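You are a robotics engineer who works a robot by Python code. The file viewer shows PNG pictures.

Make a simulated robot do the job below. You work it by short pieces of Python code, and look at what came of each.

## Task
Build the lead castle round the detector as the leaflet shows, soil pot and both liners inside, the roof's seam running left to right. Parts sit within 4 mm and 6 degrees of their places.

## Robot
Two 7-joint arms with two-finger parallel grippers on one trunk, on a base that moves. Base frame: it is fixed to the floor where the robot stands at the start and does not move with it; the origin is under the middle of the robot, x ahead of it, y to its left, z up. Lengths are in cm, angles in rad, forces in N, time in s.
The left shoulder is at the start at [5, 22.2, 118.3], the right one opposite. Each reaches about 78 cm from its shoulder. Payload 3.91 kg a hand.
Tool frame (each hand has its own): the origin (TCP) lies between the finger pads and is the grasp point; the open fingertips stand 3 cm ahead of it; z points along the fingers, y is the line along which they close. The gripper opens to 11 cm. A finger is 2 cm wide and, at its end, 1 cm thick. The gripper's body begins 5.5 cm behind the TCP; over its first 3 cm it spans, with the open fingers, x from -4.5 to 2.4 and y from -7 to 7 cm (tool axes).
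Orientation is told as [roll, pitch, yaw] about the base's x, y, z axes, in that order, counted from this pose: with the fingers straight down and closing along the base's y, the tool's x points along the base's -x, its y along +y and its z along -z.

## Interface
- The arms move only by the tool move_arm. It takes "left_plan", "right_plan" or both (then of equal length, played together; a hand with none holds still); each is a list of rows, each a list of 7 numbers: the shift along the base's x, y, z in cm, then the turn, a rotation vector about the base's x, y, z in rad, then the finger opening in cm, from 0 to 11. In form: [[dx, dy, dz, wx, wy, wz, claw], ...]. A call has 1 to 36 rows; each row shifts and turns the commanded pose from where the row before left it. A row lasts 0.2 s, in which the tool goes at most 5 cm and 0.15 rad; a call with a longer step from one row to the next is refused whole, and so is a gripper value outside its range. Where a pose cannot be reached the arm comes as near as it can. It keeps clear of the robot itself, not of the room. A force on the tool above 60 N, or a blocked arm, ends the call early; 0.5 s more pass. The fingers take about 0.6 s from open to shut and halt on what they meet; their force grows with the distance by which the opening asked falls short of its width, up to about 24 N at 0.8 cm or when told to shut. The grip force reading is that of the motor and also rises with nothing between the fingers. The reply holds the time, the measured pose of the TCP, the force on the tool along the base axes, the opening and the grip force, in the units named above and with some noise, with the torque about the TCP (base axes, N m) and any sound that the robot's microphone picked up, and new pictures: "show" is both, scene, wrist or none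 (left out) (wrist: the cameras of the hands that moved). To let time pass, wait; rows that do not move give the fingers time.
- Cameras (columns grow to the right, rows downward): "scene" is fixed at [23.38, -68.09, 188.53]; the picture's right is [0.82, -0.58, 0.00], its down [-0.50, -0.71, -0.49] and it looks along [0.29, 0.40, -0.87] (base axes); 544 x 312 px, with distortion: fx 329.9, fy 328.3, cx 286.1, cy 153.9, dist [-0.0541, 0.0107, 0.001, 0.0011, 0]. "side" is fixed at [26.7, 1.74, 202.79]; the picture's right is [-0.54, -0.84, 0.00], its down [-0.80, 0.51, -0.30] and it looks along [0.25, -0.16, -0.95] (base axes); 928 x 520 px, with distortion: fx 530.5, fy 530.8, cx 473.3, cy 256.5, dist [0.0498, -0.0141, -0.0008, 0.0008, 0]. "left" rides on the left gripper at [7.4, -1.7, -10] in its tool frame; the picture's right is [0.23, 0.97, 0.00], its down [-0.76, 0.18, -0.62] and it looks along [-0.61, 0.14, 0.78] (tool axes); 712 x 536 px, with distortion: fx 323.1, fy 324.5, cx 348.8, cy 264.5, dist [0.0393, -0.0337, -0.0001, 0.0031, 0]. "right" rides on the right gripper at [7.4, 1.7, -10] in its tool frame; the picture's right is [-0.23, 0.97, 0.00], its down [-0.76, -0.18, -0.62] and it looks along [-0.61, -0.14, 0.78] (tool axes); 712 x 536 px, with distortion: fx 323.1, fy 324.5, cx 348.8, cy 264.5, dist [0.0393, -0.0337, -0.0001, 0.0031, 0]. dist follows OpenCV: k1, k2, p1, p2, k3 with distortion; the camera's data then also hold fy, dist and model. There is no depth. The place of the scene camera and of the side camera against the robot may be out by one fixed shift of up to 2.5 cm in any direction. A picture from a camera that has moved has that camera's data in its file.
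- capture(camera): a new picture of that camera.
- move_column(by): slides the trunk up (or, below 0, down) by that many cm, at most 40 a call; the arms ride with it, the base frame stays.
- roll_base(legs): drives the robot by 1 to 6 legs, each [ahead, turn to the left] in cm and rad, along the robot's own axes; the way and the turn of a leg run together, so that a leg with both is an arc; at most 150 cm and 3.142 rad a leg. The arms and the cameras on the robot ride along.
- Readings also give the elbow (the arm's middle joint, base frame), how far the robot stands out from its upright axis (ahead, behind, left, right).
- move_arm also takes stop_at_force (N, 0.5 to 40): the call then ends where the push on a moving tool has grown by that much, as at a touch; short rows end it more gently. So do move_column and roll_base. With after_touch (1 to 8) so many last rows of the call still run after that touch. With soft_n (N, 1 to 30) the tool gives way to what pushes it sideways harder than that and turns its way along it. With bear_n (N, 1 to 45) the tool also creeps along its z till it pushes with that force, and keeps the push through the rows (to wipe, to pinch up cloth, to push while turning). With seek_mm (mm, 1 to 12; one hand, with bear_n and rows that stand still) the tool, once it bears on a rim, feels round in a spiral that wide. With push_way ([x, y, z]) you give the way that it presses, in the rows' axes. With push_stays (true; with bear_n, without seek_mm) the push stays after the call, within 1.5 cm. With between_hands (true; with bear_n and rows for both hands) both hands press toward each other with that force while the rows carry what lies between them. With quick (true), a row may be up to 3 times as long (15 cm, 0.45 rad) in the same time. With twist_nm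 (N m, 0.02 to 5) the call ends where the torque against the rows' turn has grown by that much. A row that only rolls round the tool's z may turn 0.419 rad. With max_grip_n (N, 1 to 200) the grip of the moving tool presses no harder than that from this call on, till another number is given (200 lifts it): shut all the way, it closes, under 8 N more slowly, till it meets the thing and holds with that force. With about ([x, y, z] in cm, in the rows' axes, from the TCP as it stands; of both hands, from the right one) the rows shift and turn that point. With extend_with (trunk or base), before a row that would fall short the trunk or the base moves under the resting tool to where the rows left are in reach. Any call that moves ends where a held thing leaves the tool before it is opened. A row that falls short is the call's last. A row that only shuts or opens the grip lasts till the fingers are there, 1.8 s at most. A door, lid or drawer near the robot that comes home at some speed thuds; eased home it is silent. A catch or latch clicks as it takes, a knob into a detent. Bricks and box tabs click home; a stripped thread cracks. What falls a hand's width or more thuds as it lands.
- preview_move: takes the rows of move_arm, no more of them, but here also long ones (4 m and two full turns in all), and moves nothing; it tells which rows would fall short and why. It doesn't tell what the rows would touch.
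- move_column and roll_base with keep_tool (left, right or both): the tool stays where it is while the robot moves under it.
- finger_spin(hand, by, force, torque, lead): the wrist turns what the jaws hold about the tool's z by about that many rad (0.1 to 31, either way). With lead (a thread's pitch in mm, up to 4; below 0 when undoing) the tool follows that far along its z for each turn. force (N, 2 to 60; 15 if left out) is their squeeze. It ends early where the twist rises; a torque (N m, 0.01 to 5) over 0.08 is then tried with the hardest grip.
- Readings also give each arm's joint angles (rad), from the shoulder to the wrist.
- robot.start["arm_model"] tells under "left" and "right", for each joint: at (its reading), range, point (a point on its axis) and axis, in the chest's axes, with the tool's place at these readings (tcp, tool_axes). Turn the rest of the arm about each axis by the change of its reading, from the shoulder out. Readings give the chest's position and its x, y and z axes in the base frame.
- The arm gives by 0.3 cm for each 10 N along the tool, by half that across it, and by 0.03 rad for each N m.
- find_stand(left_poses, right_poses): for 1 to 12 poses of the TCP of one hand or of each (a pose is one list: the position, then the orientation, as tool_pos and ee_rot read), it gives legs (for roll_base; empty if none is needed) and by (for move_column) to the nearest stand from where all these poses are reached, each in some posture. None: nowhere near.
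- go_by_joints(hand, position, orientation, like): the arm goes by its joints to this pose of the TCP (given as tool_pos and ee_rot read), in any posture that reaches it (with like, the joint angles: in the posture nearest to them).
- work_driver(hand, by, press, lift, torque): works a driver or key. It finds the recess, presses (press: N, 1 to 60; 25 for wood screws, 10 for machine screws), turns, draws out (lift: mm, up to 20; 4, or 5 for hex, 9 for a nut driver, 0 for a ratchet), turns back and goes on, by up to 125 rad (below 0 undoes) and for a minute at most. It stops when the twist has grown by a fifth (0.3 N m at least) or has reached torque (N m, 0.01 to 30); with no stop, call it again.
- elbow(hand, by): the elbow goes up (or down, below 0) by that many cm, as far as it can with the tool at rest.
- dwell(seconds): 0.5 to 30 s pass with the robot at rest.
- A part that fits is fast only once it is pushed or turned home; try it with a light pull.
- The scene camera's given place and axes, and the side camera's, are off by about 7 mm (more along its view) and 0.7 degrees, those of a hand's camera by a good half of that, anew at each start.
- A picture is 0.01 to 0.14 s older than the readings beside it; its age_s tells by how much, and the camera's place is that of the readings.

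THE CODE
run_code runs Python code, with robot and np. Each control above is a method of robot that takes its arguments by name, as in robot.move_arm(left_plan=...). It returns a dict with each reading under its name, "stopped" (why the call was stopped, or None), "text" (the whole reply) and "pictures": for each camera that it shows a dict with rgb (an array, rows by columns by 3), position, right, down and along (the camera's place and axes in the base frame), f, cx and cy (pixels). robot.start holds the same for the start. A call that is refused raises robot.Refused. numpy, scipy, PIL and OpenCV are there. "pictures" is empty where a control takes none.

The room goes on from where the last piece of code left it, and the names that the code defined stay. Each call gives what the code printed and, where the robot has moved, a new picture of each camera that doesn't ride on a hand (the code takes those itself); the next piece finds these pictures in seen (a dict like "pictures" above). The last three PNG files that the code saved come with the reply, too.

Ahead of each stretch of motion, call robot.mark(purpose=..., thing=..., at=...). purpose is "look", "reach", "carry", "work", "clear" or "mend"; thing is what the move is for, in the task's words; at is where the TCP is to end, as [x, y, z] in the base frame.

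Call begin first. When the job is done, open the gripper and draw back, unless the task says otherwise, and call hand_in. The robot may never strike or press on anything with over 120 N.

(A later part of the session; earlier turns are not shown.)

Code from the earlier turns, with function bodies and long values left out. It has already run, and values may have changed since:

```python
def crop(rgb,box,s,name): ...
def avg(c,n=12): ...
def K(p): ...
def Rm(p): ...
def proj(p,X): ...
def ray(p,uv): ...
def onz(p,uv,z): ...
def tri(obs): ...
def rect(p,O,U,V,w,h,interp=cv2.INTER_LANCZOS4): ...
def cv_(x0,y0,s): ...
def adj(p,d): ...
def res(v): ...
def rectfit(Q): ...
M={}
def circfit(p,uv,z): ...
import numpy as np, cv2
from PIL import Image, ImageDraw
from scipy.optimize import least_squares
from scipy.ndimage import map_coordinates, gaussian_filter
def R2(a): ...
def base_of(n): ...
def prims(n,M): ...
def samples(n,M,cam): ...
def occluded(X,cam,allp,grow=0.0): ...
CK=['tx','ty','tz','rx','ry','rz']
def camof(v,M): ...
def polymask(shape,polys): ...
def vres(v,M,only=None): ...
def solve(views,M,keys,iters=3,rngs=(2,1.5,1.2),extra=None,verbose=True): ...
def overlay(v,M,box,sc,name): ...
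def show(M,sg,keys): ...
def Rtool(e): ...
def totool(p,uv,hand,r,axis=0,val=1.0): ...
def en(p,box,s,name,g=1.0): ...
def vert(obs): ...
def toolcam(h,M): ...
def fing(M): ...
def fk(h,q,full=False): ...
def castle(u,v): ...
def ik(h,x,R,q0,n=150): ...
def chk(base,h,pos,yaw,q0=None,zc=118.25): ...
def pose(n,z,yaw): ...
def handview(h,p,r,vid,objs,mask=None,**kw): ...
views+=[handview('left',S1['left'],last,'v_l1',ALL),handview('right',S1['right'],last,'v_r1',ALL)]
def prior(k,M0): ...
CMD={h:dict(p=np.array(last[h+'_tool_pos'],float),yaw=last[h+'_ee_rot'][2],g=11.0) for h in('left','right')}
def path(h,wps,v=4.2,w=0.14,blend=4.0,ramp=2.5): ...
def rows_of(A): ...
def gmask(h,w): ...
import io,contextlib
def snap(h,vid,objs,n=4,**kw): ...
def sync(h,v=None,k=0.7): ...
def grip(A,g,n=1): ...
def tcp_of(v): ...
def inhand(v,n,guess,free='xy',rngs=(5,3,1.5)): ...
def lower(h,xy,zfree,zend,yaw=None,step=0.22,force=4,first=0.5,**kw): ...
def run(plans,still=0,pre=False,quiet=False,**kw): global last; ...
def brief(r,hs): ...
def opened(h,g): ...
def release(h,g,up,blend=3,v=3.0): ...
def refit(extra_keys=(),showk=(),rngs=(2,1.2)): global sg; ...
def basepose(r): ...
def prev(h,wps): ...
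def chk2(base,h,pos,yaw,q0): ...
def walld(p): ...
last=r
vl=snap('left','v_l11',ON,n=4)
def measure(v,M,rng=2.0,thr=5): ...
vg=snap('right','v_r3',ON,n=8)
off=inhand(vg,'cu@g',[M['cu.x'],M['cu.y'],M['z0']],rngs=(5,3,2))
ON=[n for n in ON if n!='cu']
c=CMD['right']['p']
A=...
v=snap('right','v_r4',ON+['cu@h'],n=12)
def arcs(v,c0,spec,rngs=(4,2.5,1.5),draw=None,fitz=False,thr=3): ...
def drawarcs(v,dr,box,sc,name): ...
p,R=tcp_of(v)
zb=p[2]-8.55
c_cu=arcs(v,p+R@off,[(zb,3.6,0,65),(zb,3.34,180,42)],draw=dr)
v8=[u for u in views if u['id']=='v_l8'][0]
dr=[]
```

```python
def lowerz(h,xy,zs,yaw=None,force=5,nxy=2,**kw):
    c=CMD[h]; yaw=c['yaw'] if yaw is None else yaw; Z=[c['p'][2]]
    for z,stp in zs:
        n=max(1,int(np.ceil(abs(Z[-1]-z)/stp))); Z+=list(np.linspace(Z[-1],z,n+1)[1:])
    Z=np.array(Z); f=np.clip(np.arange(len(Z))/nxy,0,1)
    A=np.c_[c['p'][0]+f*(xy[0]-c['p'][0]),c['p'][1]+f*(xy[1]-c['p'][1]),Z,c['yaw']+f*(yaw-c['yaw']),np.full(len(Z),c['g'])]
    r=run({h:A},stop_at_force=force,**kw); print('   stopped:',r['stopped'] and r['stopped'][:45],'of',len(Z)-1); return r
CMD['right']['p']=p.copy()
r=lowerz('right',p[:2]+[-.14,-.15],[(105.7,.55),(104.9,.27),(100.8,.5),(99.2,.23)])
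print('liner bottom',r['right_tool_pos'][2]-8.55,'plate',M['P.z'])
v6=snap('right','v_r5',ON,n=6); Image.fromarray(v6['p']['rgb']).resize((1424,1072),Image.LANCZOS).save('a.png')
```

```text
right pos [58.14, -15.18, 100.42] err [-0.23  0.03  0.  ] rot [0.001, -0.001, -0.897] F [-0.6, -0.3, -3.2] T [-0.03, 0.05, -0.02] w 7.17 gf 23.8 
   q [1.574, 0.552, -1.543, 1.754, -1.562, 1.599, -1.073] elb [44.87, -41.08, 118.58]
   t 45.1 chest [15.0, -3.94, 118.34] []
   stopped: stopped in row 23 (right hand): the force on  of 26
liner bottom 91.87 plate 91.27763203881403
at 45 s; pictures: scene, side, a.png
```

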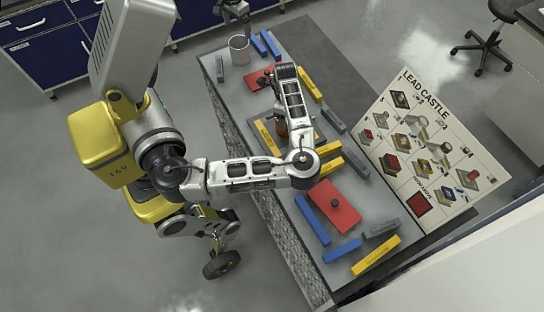

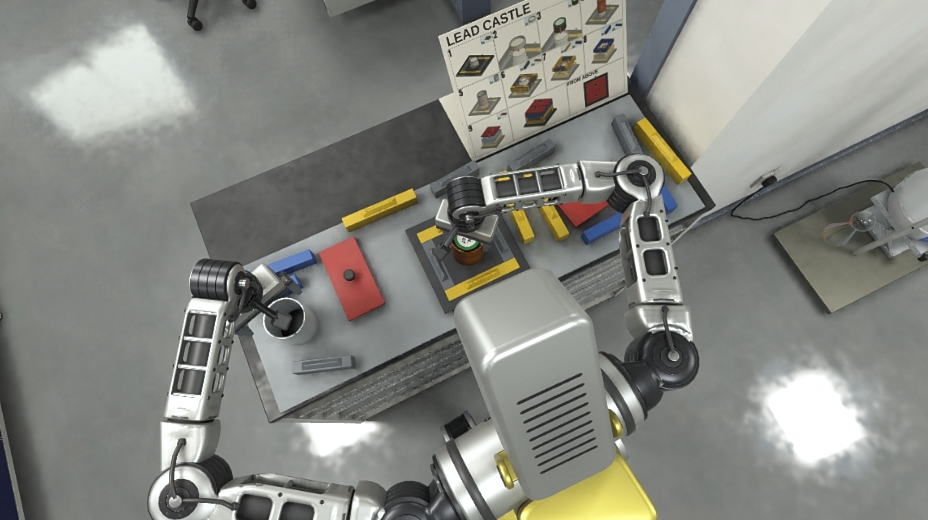

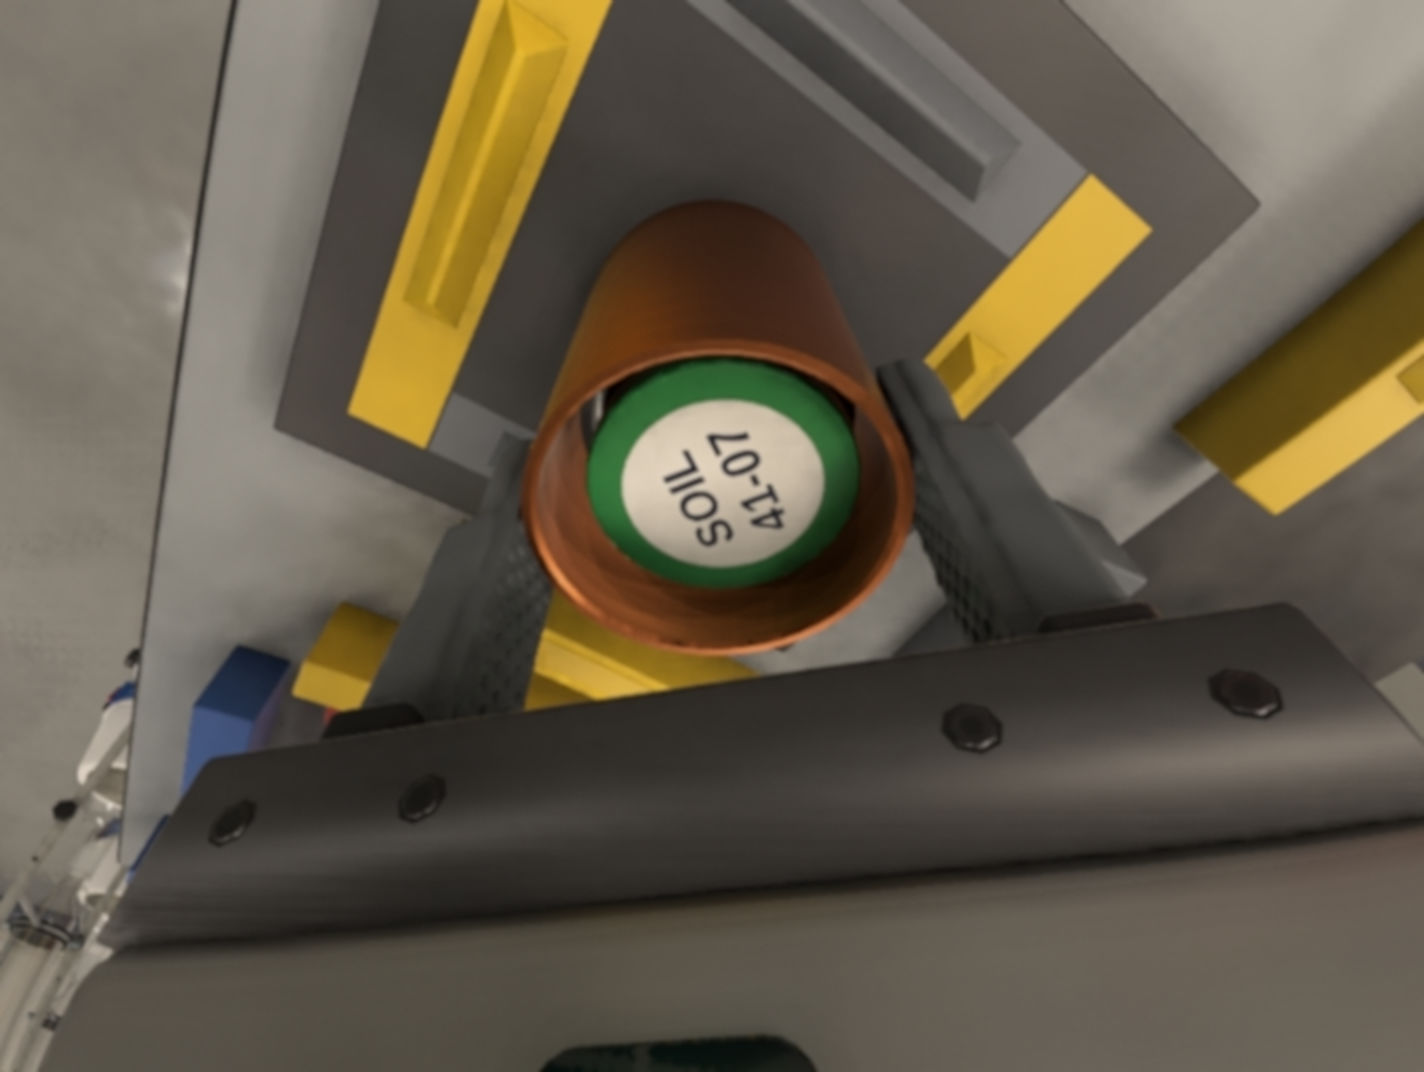

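```python
p0,R0=tcp_of(v6)
for k,x in zip('xyz',p0+R0@off): M['cu@h.'+k]=x
v6['objs']=ON+['cu@h']; v6['skip']=['cu@h','pot@c','dish@c','D']
def locate(v,rngs=(3,2,1.2)):
    sg=solve([v],M,[v['id']+'.'+k for k in CK],rngs=rngs); print('view offset',np.array([M[v['id']+'.'+k] for k in CK[:3]]),np.degrees([M[v['id']+'.'+k] for k in CK[3:]])); return tcp_of(v)
p,R=locate(v6); print('tcp',p)
zb=p[2]-8.55; dr=[]
print('cu bottom',arcs(v6,p+R@off,[(zb,3.6,0,70)],draw=dr))
print('cu top outer',arcs(v6,p+R@off,[(zb+9.12,3.6,180,115)],draw=dr))
print('pot',arcs(v6,[58.3,-15.05],[(99.25,2.73,180,100)],draw=dr,rngs=(3,1.5)))
print('label',arcs(v6,[58.3,-15.05],[(99.27,2.02,0,175)],draw=dr,rngs=(4,2),fitz=True))
drawarcs(v6,dr,(250,70,470,340),4,'a.png')
# in-hand comparison
a=np.hstack([u['p']['rgb'][80:340,240:480] for u in (vg,v,v6)]); Image.fromarray(a).resize((2160,780),Image.BICUBIC).save('b.png')
# foot ring in the earlier left pictures
v2=[u for u in views if u['id']=='v_l2'][0]; en(v2['p'],(0,255,130,370),10,'c.png')
```

```text
[('v_r5', 106, 0.19)]
view offset [ 0.11 -0.07  0.06] [-0.04 -0.06  0.01]
tcp [ 58.25 -15.19 100.47]
cu bottom (array([ 58.16, -15.06,  -0.  ]), 25, 28, 0.24)
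cu top outer (array([ 58.33, -15.41,   0.  ]), 17, 46, 0.44)
pot (array([ 58.39, -15.15,   0.  ]), 40, 40, 0.13)
label (array([ 58.36, -15.09,   0.13]), 70, 70, 0.06)
at 45 s; pictures: a.png, c.png
```

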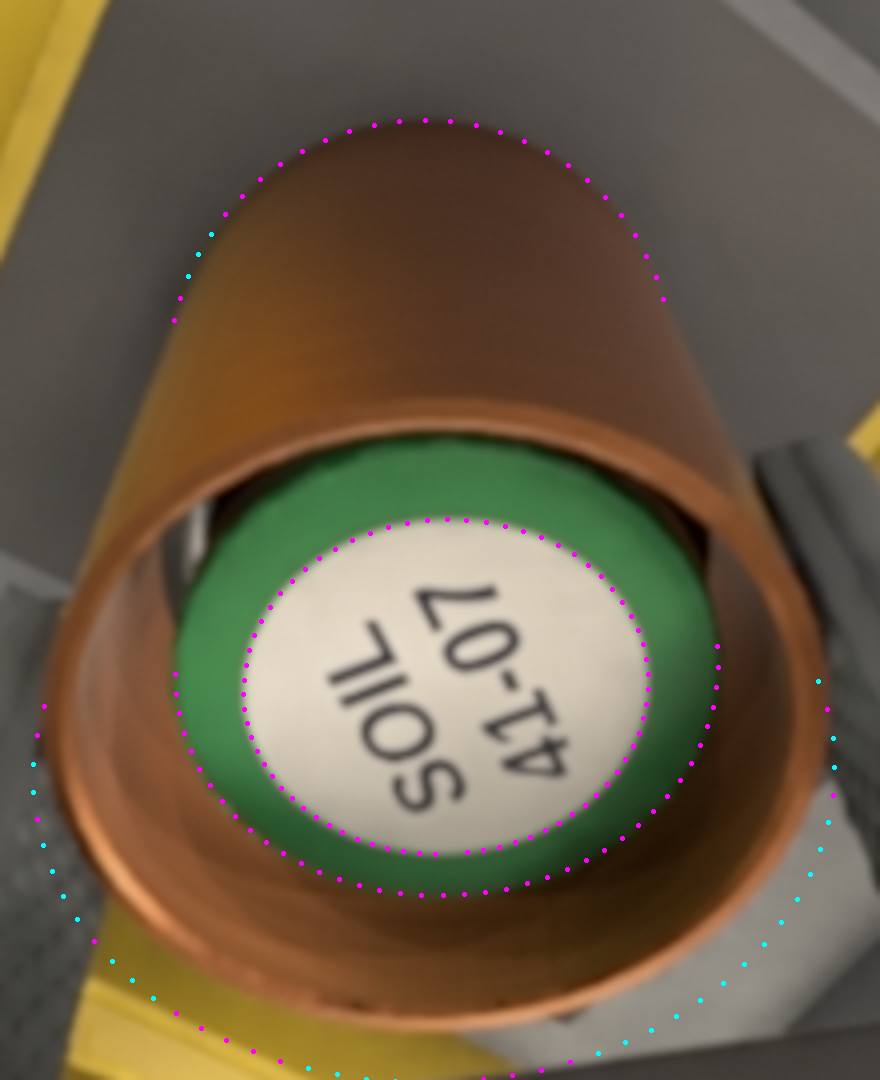

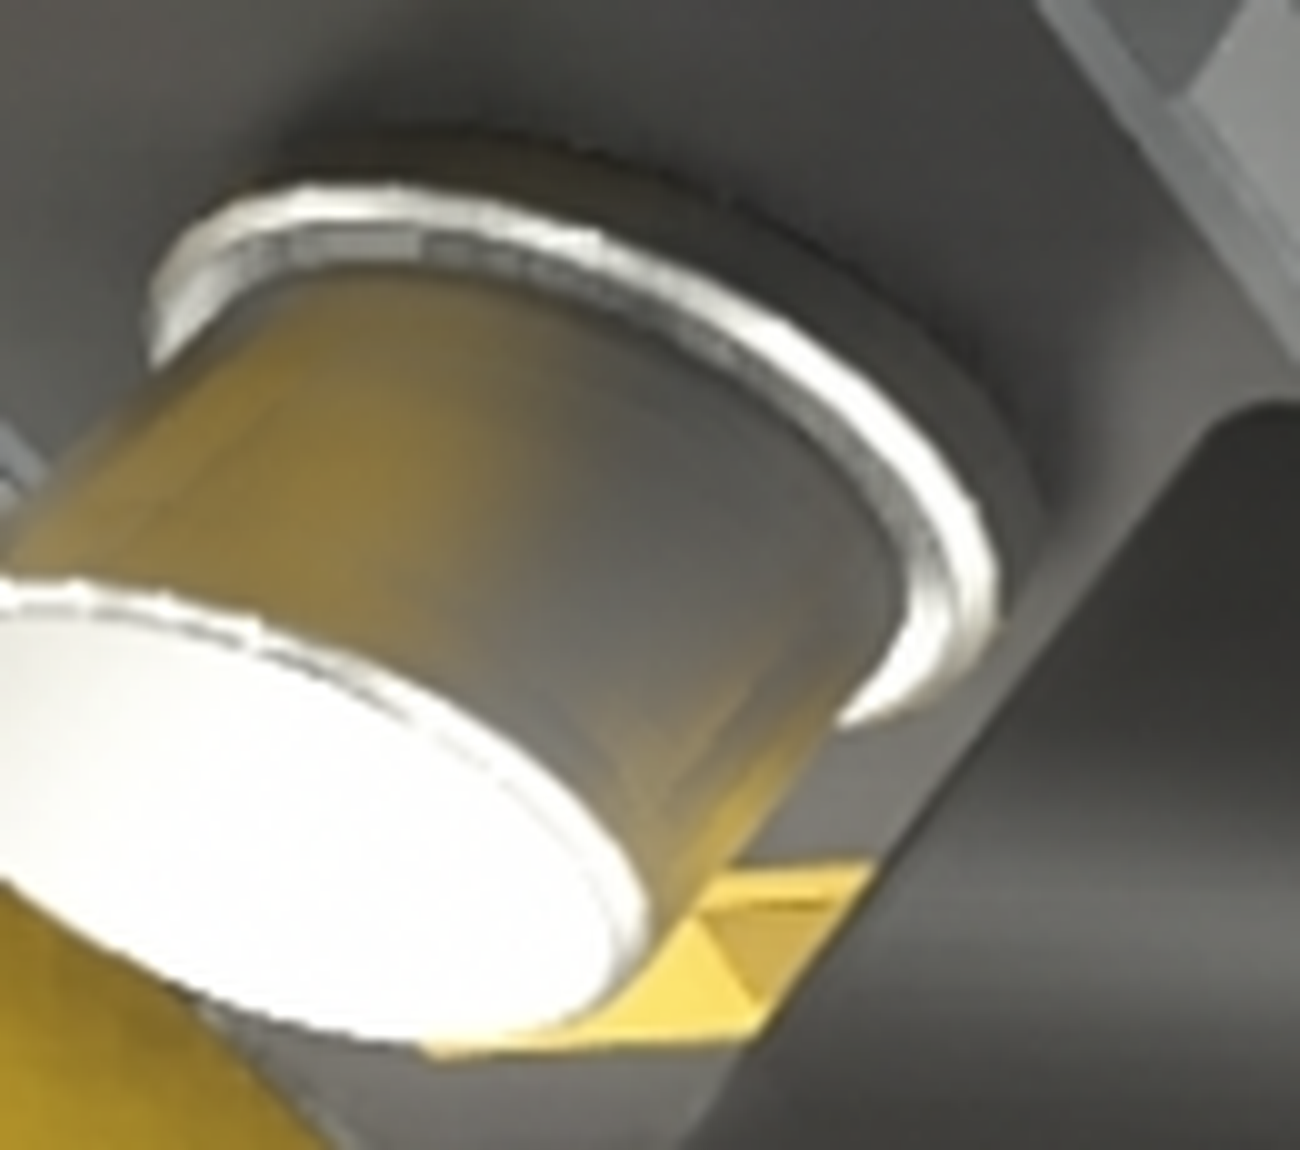

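```python
def rimfit(v,pts,r):
    p=camof(v,M); pt,R=tcp_of(v)
    def f(x):
        Q=onz(p,pts,x[2]); return np.linalg.norm(Q[:,:2]-x[:2],axis=1)-r
    s=least_squares(f,pt+[0,0,.4]); return s.x,(s.x-pt)@R,s.fun.round(2)
g1=cv_(150,100,3.5); g2=cv_(250,70,5); g3=cv_(250,70,4)
print(rimfit(vg,[g1(730,261),g1(376,545),g1(1087,525),g1(730,828)],3.6))
print(rimfit(v,[g2(550,497),g2(55,900),g2(1038,880),g2(550,1290)],3.6))
print(rimfit(v6,[g3(440,400),g3(45,720),g3(830,705),g3(440,1030)],3.6))
dr=[]
for u in (vg,v,v6):
    pt,R=tcp_of(u); c=arcs(u,pt,[(pt[2]+.3,3.6,180,60),(pt[2]+.3,3.34,0,35)],fitz=True,rngs=(6,4,2),draw=dr if u is v6 else None); print(c,(np.r_[c[0][:2],pt[2]+.3+c[0][2]]-pt)@R)
print('pot top z',99.27+.13)
```

```text
(array([ 68.15, -51.41,  99.16]), array([ 0.11,  0.02, -0.6 ]), array([ 0.02, -0.02, -0.02,  0.02]))
(array([ 58.49, -14.99, 109.14]), array([ 0.06,  0.03, -0.1 ]), array([ 0.01, -0.01, -0.01,  0.01]))
(array([ 58.24, -15.15, 100.54]), array([ 0.04,  0.02, -0.06]), array([ 0., -0., -0.,  0.]))
(array([ 68.2, -51.5,   0. ]), 30, 38, 0.12) [ 0.01 -0.01 -0.3 ]
(array([ 58.47, -14.96,  -0.19]), 34, 38, 0.27) [ 0.1   0.03 -0.11]
(array([ 58.26, -15.24,  -0.5 ]), 33, 38, 0.14) [-0.04 -0.02  0.2 ]
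pot top z 99.39999999999999
at 45 s; pictures: none, as the robot has not moved
```

```python
CMD['right']['p']=p.copy()
M['cu@c.x'],M['cu@c.y'],M['cu@c.z']=58.24,-15.08,M['P.z']
ON=ON+['cu@c']
robot.mark(purpose="clear",thing="copper liner",at=[58.25,-15.2,106])
run({'right':opened('right',8.8)},quiet=True)
gy=M['G4.a']-np.pi
A=path('right',[(None,None,107.5),(60,-32,106.5,-1.75,6),(M['G4.x'],M['G4.y']+2,103,gy+.1,3.7),(M['G4.x'],M['G4.y'],100.5,gy,3.7)],blend=[2.5,8,2])
t=run({'right':A},pre=True)
assert 'every row' in t
robot.mark(purpose="reach",thing="short grey brick",at=[M['G4.x'],M['G4.y'],100.5])
run({'right':A})
vr=snap('right','v_r6',ON,n=8); views.append(vr)
with contextlib.redirect_stdout(io.StringIO()): ps=avg('side',3); pc=avg('scene',3)
refit([],('G4','Y4','B4','right','v_r6'))
overlay(vr,M,(0,0,712,400),2.5,'a.png'); en(ps,(430,205,510,285),9,'b.png')
```

```text
22 rows: every row is in reach
right pos [60.82, -60.95, 100.31] err [-0.13 -0.25 -0.19] rot [-0.001, 0.003, 2.892] F [0.0, -0.2, 0.0] T [0.01, -0.01, -0.01] w 3.66 gf 0.1 
   q [1.583, 1.115, -1.555, 0.922, -1.581, 1.592, 0.023] elb [33.22, -52.44, 118.5]
   t 50.8 chest [15.0, -3.94, 118.34] []
[('v_side', 632, 0.08), ('v_scene', 624, 0.11), ('v_l0', 475, 0.16), ('v_r0', 440, 0.2), ('v_l1', 690, 0.18), ('v_r1', 527, 0.2), ('s_side1', 101, 0.07), ('v_l2', 201, 0.24), ('v_l4', 209, 0.17), ('v_l6', 140, 0.17), ('v_l8', 134, 0.19), ('v_l10', 254, 0.22), ('s_side2', 129, 0.07), ('v_r2', 239, 0.18), ('v_l11', 203, 0.18), ('s_scene2', 105, 0.09), ('v_r4', 169, 0.16), ('v_r6', 162, 0.17)]
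G4.x 60.94±0.04; G4.y -60.72±0.04; G4.a -14.08±0.35; Y4.x 54.33±0.04; Y4.y -65.47±0.04; Y4.a -0.98±0.15; B4.x 47.35±0.04; B4.y -58.87±0.04; B4.a -9.41±0.21; right.tx -0.33±0.02; right.ty -0.25±0.05; right.tz 0.36±0.07; right.rx -0.03±0.06; right.ry 0.07±0.05; right.rz -0.08±0.05; v_r6.tx 0.02±0.04; v_r6.ty 0.02±0.04; v_r6.tz 0.01±0.04; v_r6.rx 0.01±0.05; v_r6.ry -0.00±0.06; v_r6.rz -0.02±0.05
at 51 s; pictures: scene, side, a.png, b.png
```

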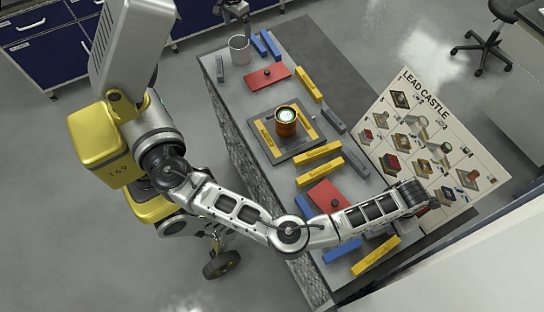

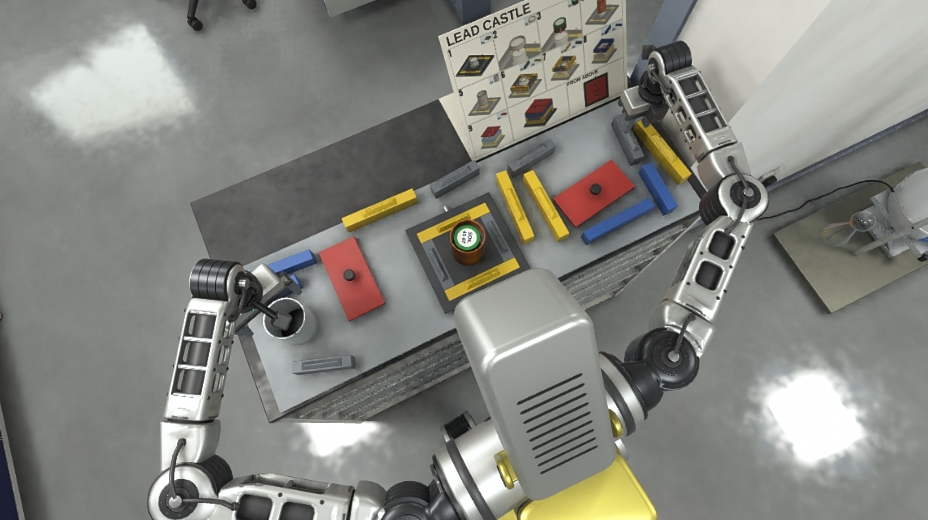

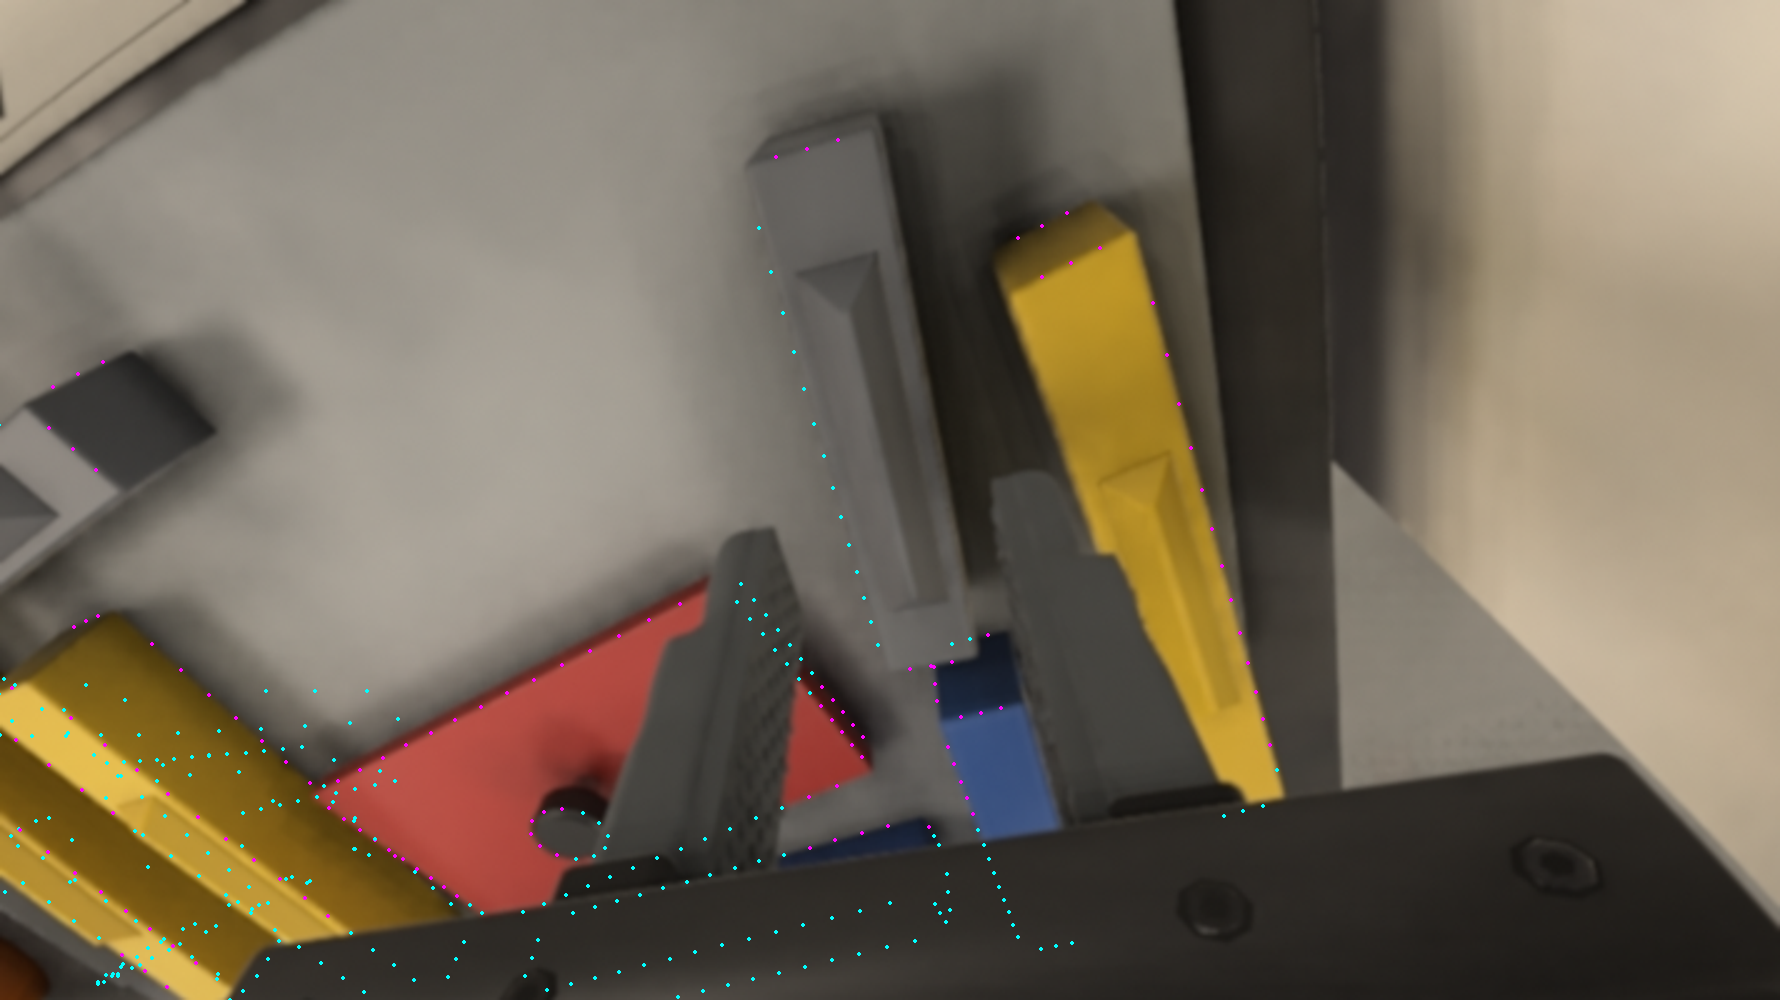

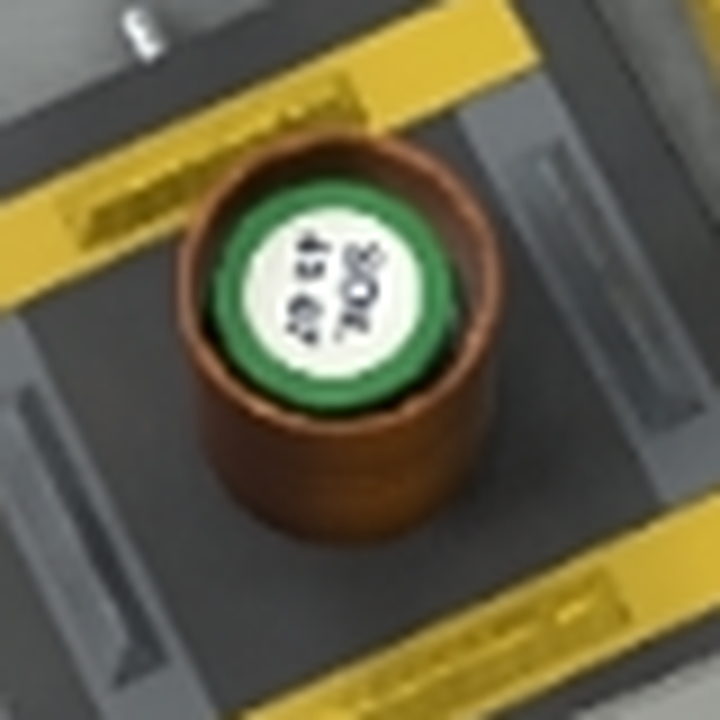

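```python
us=dict(id='s_a',cam='side',p=ps); uc=dict(id='s_b',cam='scene',p=pc)
for u in (us,uc): print('cu top',arcs(u,[58.24,-15.08],[(100.4,3.3,0,175)],rngs=(1.2,1)),'label',arcs(u,[58.3,-15.08],[(99.3,2.02,180,120)],rngs=(1.2,1)))
sync('right',vr)
CMD['left']['p']=tcp_of(vl)[0].copy()
robot.mark(purpose="reach",thing="grey liner",at=[M['tin.x'],M['tin.y'],98.0])
A=grip(path('left',[(M['tin.x'],M['tin.y'],103.5),(M['tin.x'],M['tin.y'],98.0)],v=3.2,blend=2),7.0)
run({'left':A},still=2)
vg=snap('left','v_l12',ON)
off=inhand(vg,'tin@g',[M['tin.x'],M['tin.y'],M['z0']],free='xyz',rngs=(5,3,2))
assert 7.8<last['left_grip_width']<8.3
sync('left',vg,.6)
ON=[n for n in ON if n!='tin']
robot.mark(purpose="carry",thing="grey liner",at=[M['P.x'],M['P.y'],99.5])
c=CMD['left']['p']
A=path('left',[(c[0],c[1],109),(M['P.x'],M['P.y']+10,111.0,.2),(M['P.x'],M['P.y'],110.6,.2)],blend=[6,3],v=4)
run({'left':A},pre=True)
run({'left':A})
v=snap('left','v_l13',ON+['tin@h'],n=6)
p,R=tcp_of(v); off2=inhand(v,'tin@h',p+R@off,'xyz',rngs=(12,6,3,2))
v['skip']=['tin@h','pot@c','dish@c','D','cu@c']
p,R=locate(v); overlay(v['held'],M,(150,0,560,400),3,'a.png')
```

```text
cu top (array([ 58.26, -15.15,  -0.  ]), 64, 70, 0.13) label (array([ 58.39, -15.11,  -0.  ]), 48, 48, 0.01)
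cu top (array([ 58.21, -15.31,   0.  ]), 59, 70, 0.12) label (array([ 58.45, -15.03,   0.  ]), 38, 48, 0.11)
left pos [63.53, 23.97, 98.17] err [-0.1  -0.08  0.17] rot [-0.004, 0.0, 0.201] F [0.3, 0.4, 0.0] T [0.13, 0.01, 0.02] w 8.06 gf 23.9 
   q [1.604, 0.962, -1.66, 1.621, -1.555, 1.504, -2.246] elb [39.88, 40.75, 118.82]
   t 53.1 chest [15.0, -3.94, 118.34] []
[('v_l12', 20, 0.25)]
tin@g world [63.59 24.02 90.02] in tool [0.04 0.02 8.13] 
15 rows: every row is in reach
left pos [58.24, -14.99, 110.38] err [-0.    0.06 -0.22] rot [-0.004, 0.0, 0.201] F [-0.3, -0.4, -4.7] T [0.01, 0.03, 0.01] w 8.02 gf 24.3 
   q [1.84, -0.106, -1.559, 1.154, -1.321, 1.658, -1.634] elb [48.84, 12.24, 126.02]
   t 56.6 chest [14.97, -3.78, 118.36] []
[('v_l13', 34, 0.54)]
tin@h world [ 58.3  -14.94 101.28] in tool [-0.03  0.06  9.02] 
[('v_l13', 240, 0.15)]
view offset [-0.01 -0.05 -0.03] [ 0.01  0.   -0.03]
at 57 s; pictures: scene, side, a.png
```

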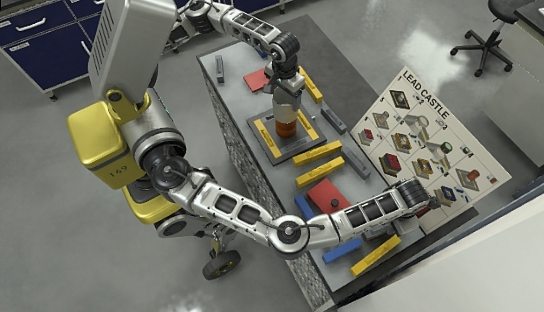

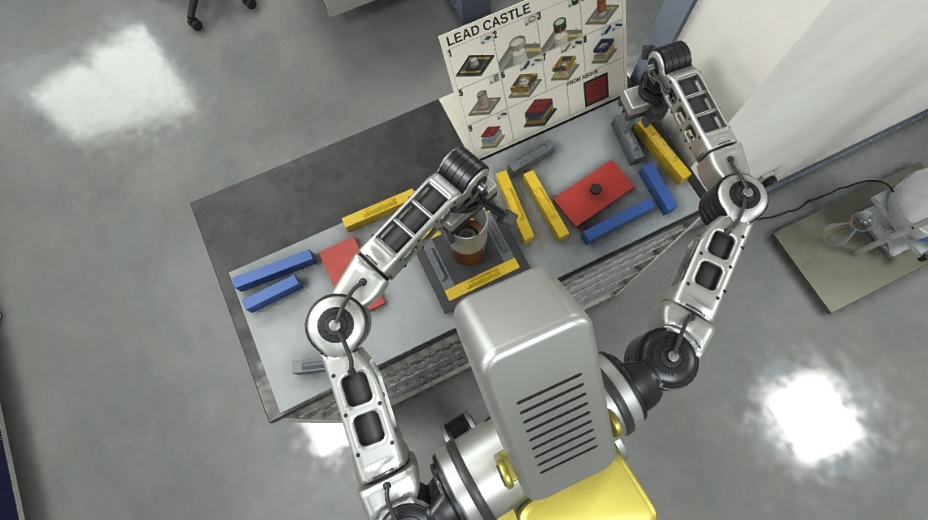

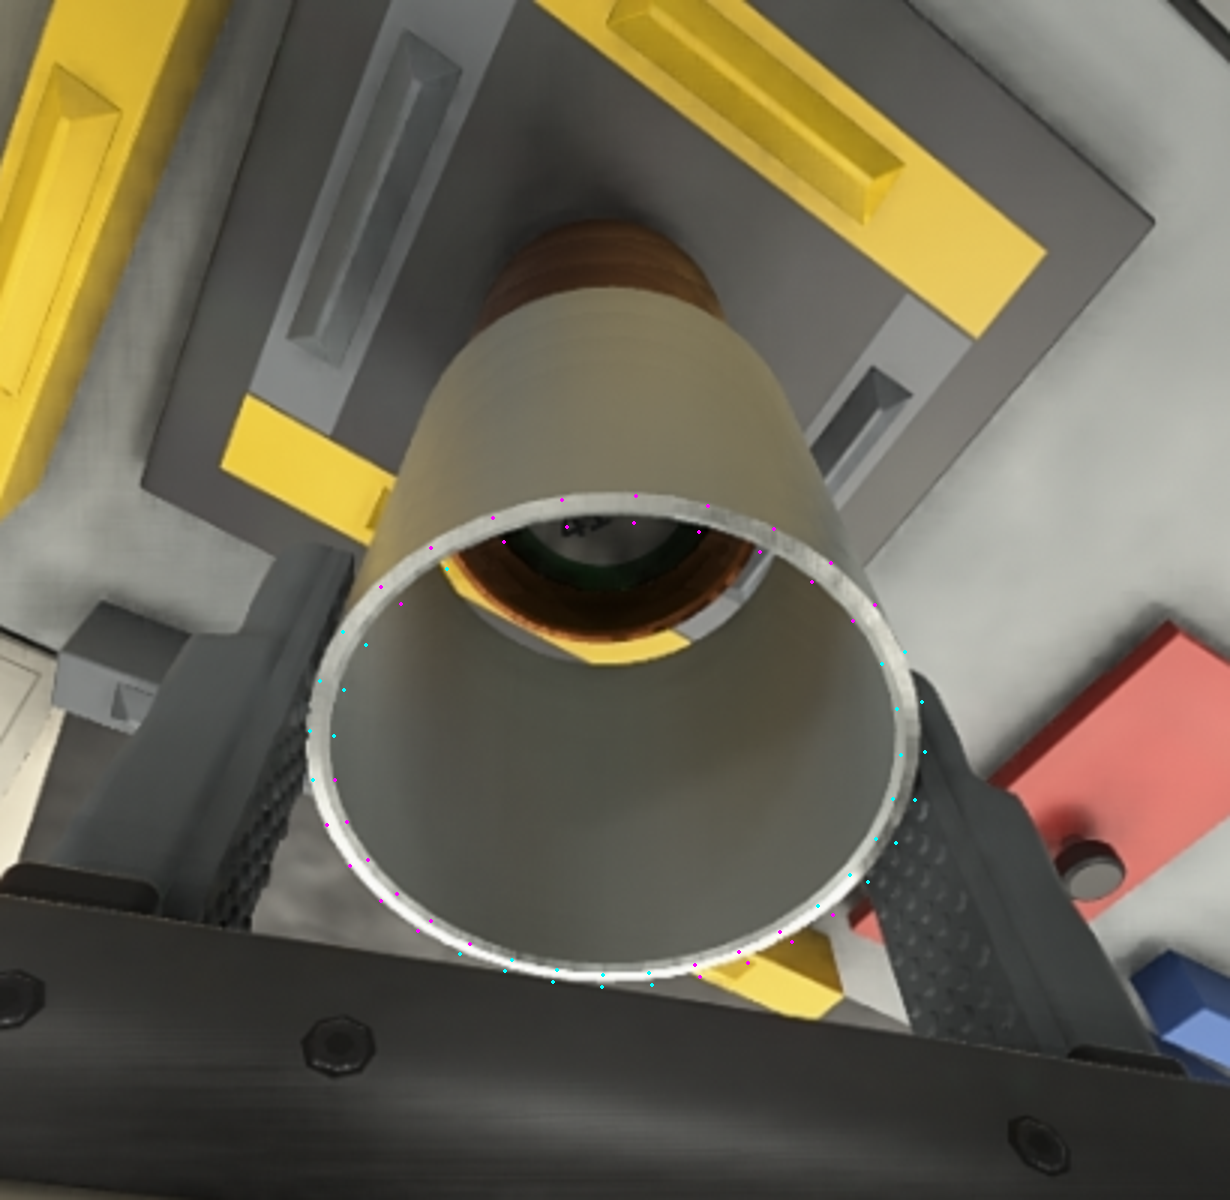

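```python
g4=cv_(150,0,3)
rf=rimfit(v,[g4(610,492),g4(306,740),g4(921,735),g4(605,982)],4.05); print(rf)
r=robot.dwell(seconds=1.0); last=r; brief(r,['left'])
vb=snap('left','v_l14',ON+['tin@h'],n=6); vb['skip']=v['skip']
a=v['p']['f32'][150:335,240:470].mean(-1).astype(np.float32); b=vb['p']['f32'][150:335,240:470].mean(-1).astype(np.float32)
for (x0,x1,y0,y1) in((330,380,158,168),(330,380,318,330)):
    print(v['p']['f32'][y0:y1,x0:x1].mean((1,2)).round(0),vb['p']['f32'][y0:y1,x0:x1].mean((1,2)).round(0))
p,R=locate(vb); zb=p[2]-(9.07+rf[1][2]); dr=[]
print('tcp',p,'bottom z',zb)
print('tin bottom',arcs(vb,p,[(zb,4.05,0,62),(zb,3.8,180,40)],draw=dr,rngs=(4,2.5)),arcs(vb,p,[(zb,4.05,0,62),(zb,3.8,180,40)],fitz=True))
print('cu top far',arcs(vb,[58.25,-15.15],[(100.4,3.6,180,50)],draw=dr,rngs=(3,1.5)))
print('cu foot',arcs(vb,[58.25,-15.1],[(91.28,3.6,0,55)],draw=dr,rngs=(3,1.5)))
drawarcs(vb,dr,(250,50,470,260),6,'a.png')
```

```text
(array([ 58.26, -15.01, 110.33]), array([-0.01,  0.01, -0.06]), array([-0.01,  0.01,  0.01, -0.01]))
left pos [58.24, -14.98, 110.4] err [-0.    0.07 -0.2 ] rot [-0.004, 0.0, 0.201] F [0.7, 0.2, -4.7] T [0.0, 0.03, 0.0] w 8.02 gf 23.7 
   q [1.84, -0.106, -1.559, 1.154, -1.319, 1.658, -1.634] elb [48.84, 12.24, 126.02]
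   t 57.6 chest [14.97, -3.79, 118.36] []
[110. 110. 111. 111. 110. 110. 125. 149. 160. 163.] [112. 112. 112. 112. 112. 112. 128. 151. 162. 164.]
[ 89.  98. 115. 143. 164. 192. 239. 218. 160.  96.  82.  76.] [ 90.  99. 116. 145. 167. 195. 243. 221. 161.  97.  83.  77.]
[('v_l14', 242, 0.17)]
view offset [-0.01 -0.05 -0.02] [-0.02  0.   -0.04]
tcp [ 58.27 -15.03 110.3 ] bottom z 101.28957730868518
tin bottom (array([ 58.18, -15.09,  -0.  ]), 38, 40, 0.22) (array([ 58.2 , -15.07,  -0.11]), 39, 40, 0.06)
cu top far (array([ 58.18, -15.03,  -0.  ]), 20, 20, 0.35)
cu foot (array([ 58.24, -15.18,   0.  ]), 22, 22, 0.13)
at 58 s; pictures: scene, side, a.png
```

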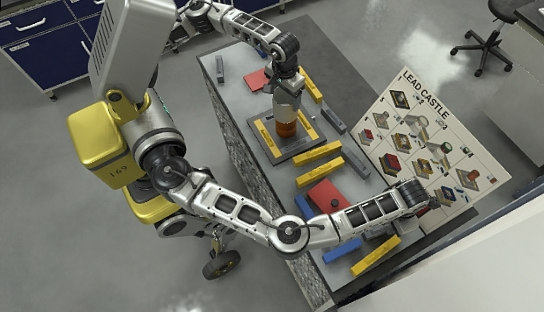

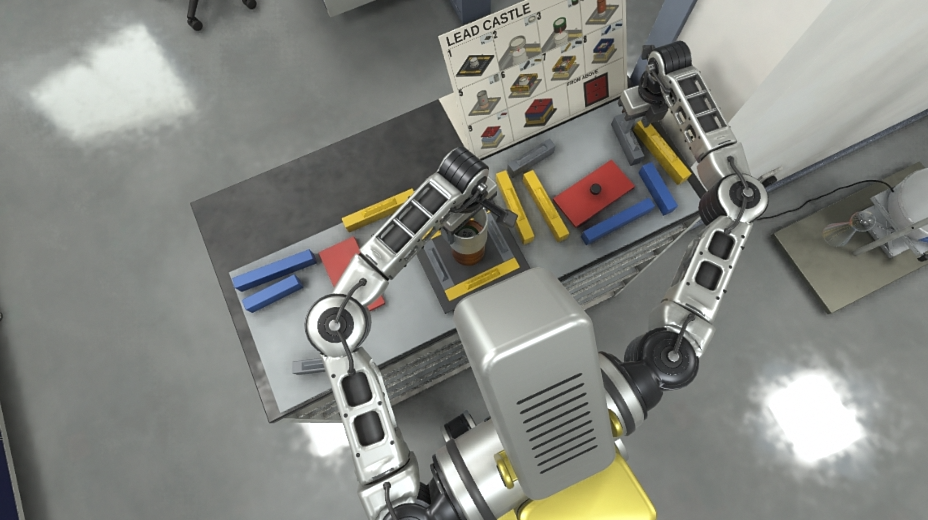

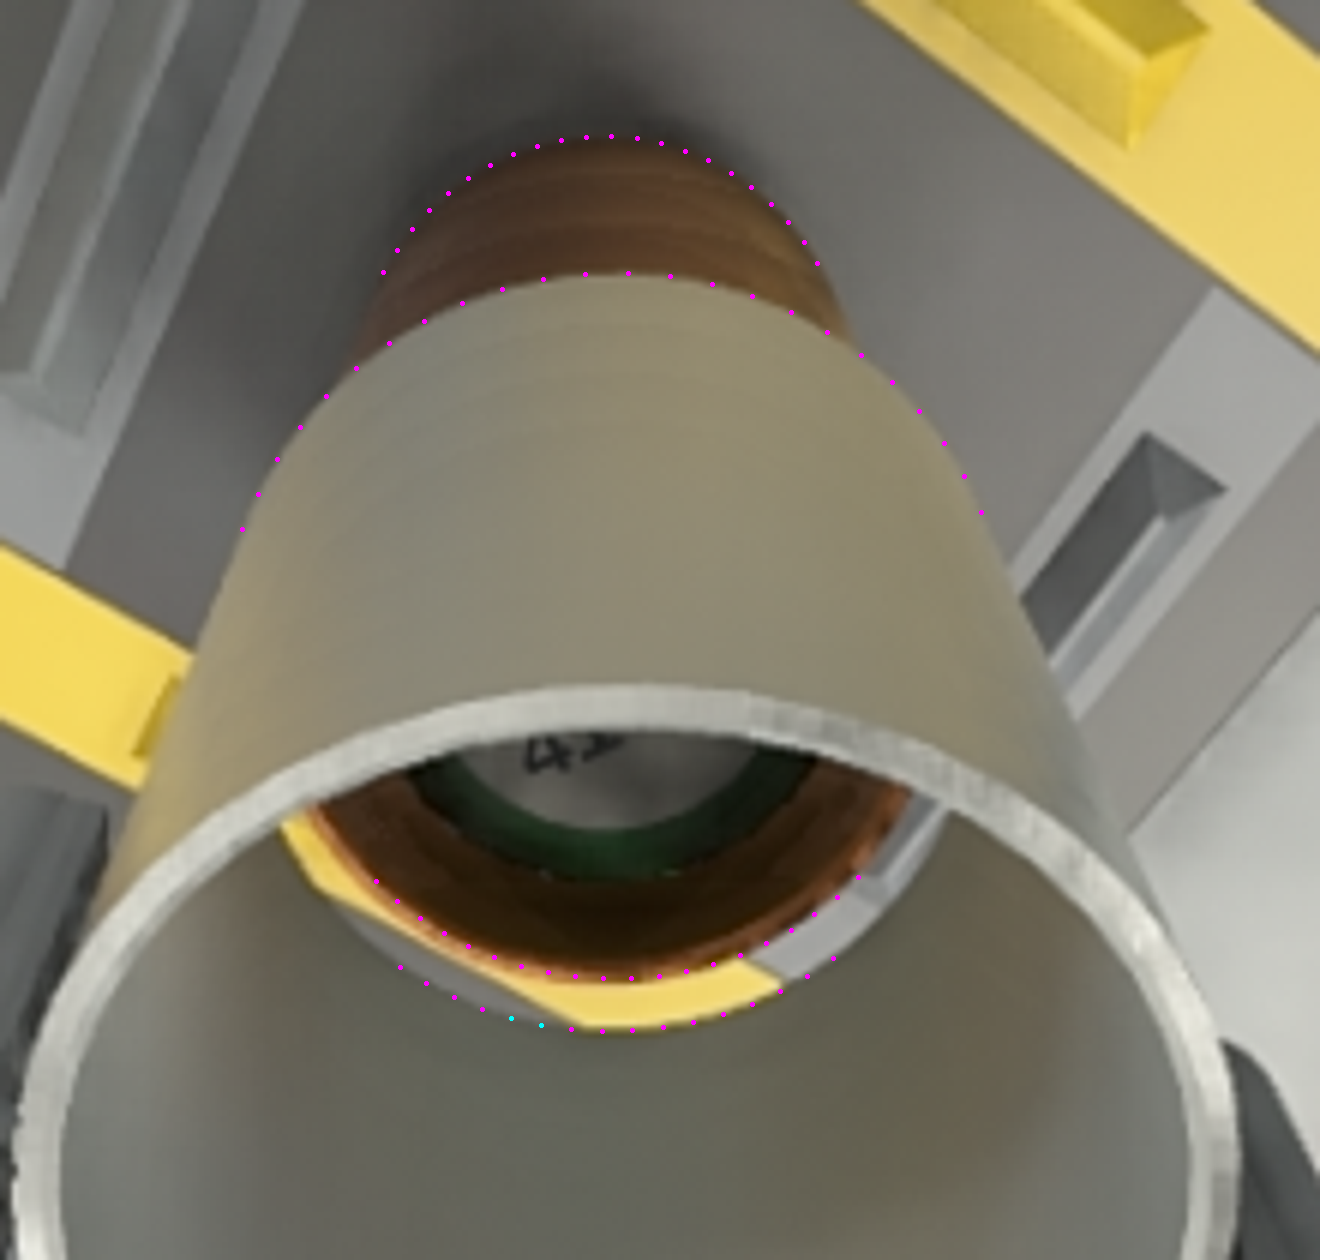

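```python
CMD['left']['p']=p.copy()
r=lowerz('left',p[:2]+[.06,-.01],[(109.0,.27),(101.0,.55),(99.6,.23)],force=6)
v6=snap('left','v_l15',ON+['tin@h'],n=4); v6['skip']=v['skip']
p0,R0=tcp_of(v6)
for k,x in zip('xyz',p0+[0,0,-9.0]): M['tin@h.'+k]=x
p,R=locate(v6); dr=[]
print('tcp',p,'top',arcs(v6,p,[(p[2]+.06,4.05,0,175)],fitz=True,rngs=(2,1.5),draw=dr),'foot',arcs(v6,p,[(91.28,4.05,0,55)],draw=dr))
drawarcs(v6,dr,(200,50,520,350),4,'a.png')
```

```text
left pos [58.24, -14.97, 100.53] err [-0.09  0.07  0.  ] rot [-0.004, -0.002, 0.201] F [-0.7, 0.5, -1.9] T [0.01, -0.03, 0.01] w 8.02 gf 23.7 
   q [1.677, -0.091, -1.674, 1.23, -1.438, 1.497, -1.595] elb [49.61, 12.53, 121.16]
   t 63.6 chest [14.95, -3.79, 118.36] []
   stopped: stopped in row 27 (left hand): the force on t of 27
[('v_l15', 139, 0.2)]
view offset [ 0.02 -0.08 -0.06] [-0.04 -0.01 -0.05]
tcp [ 58.33 -15.03 100.51] top (array([ 58.34, -15.02,  -0.  ]), 70, 70, 0.13) foot (array([ 58.3 , -15.04,   0.  ]), 22, 22, 0.24)
at 64 s; pictures: scene, side, a.png
```

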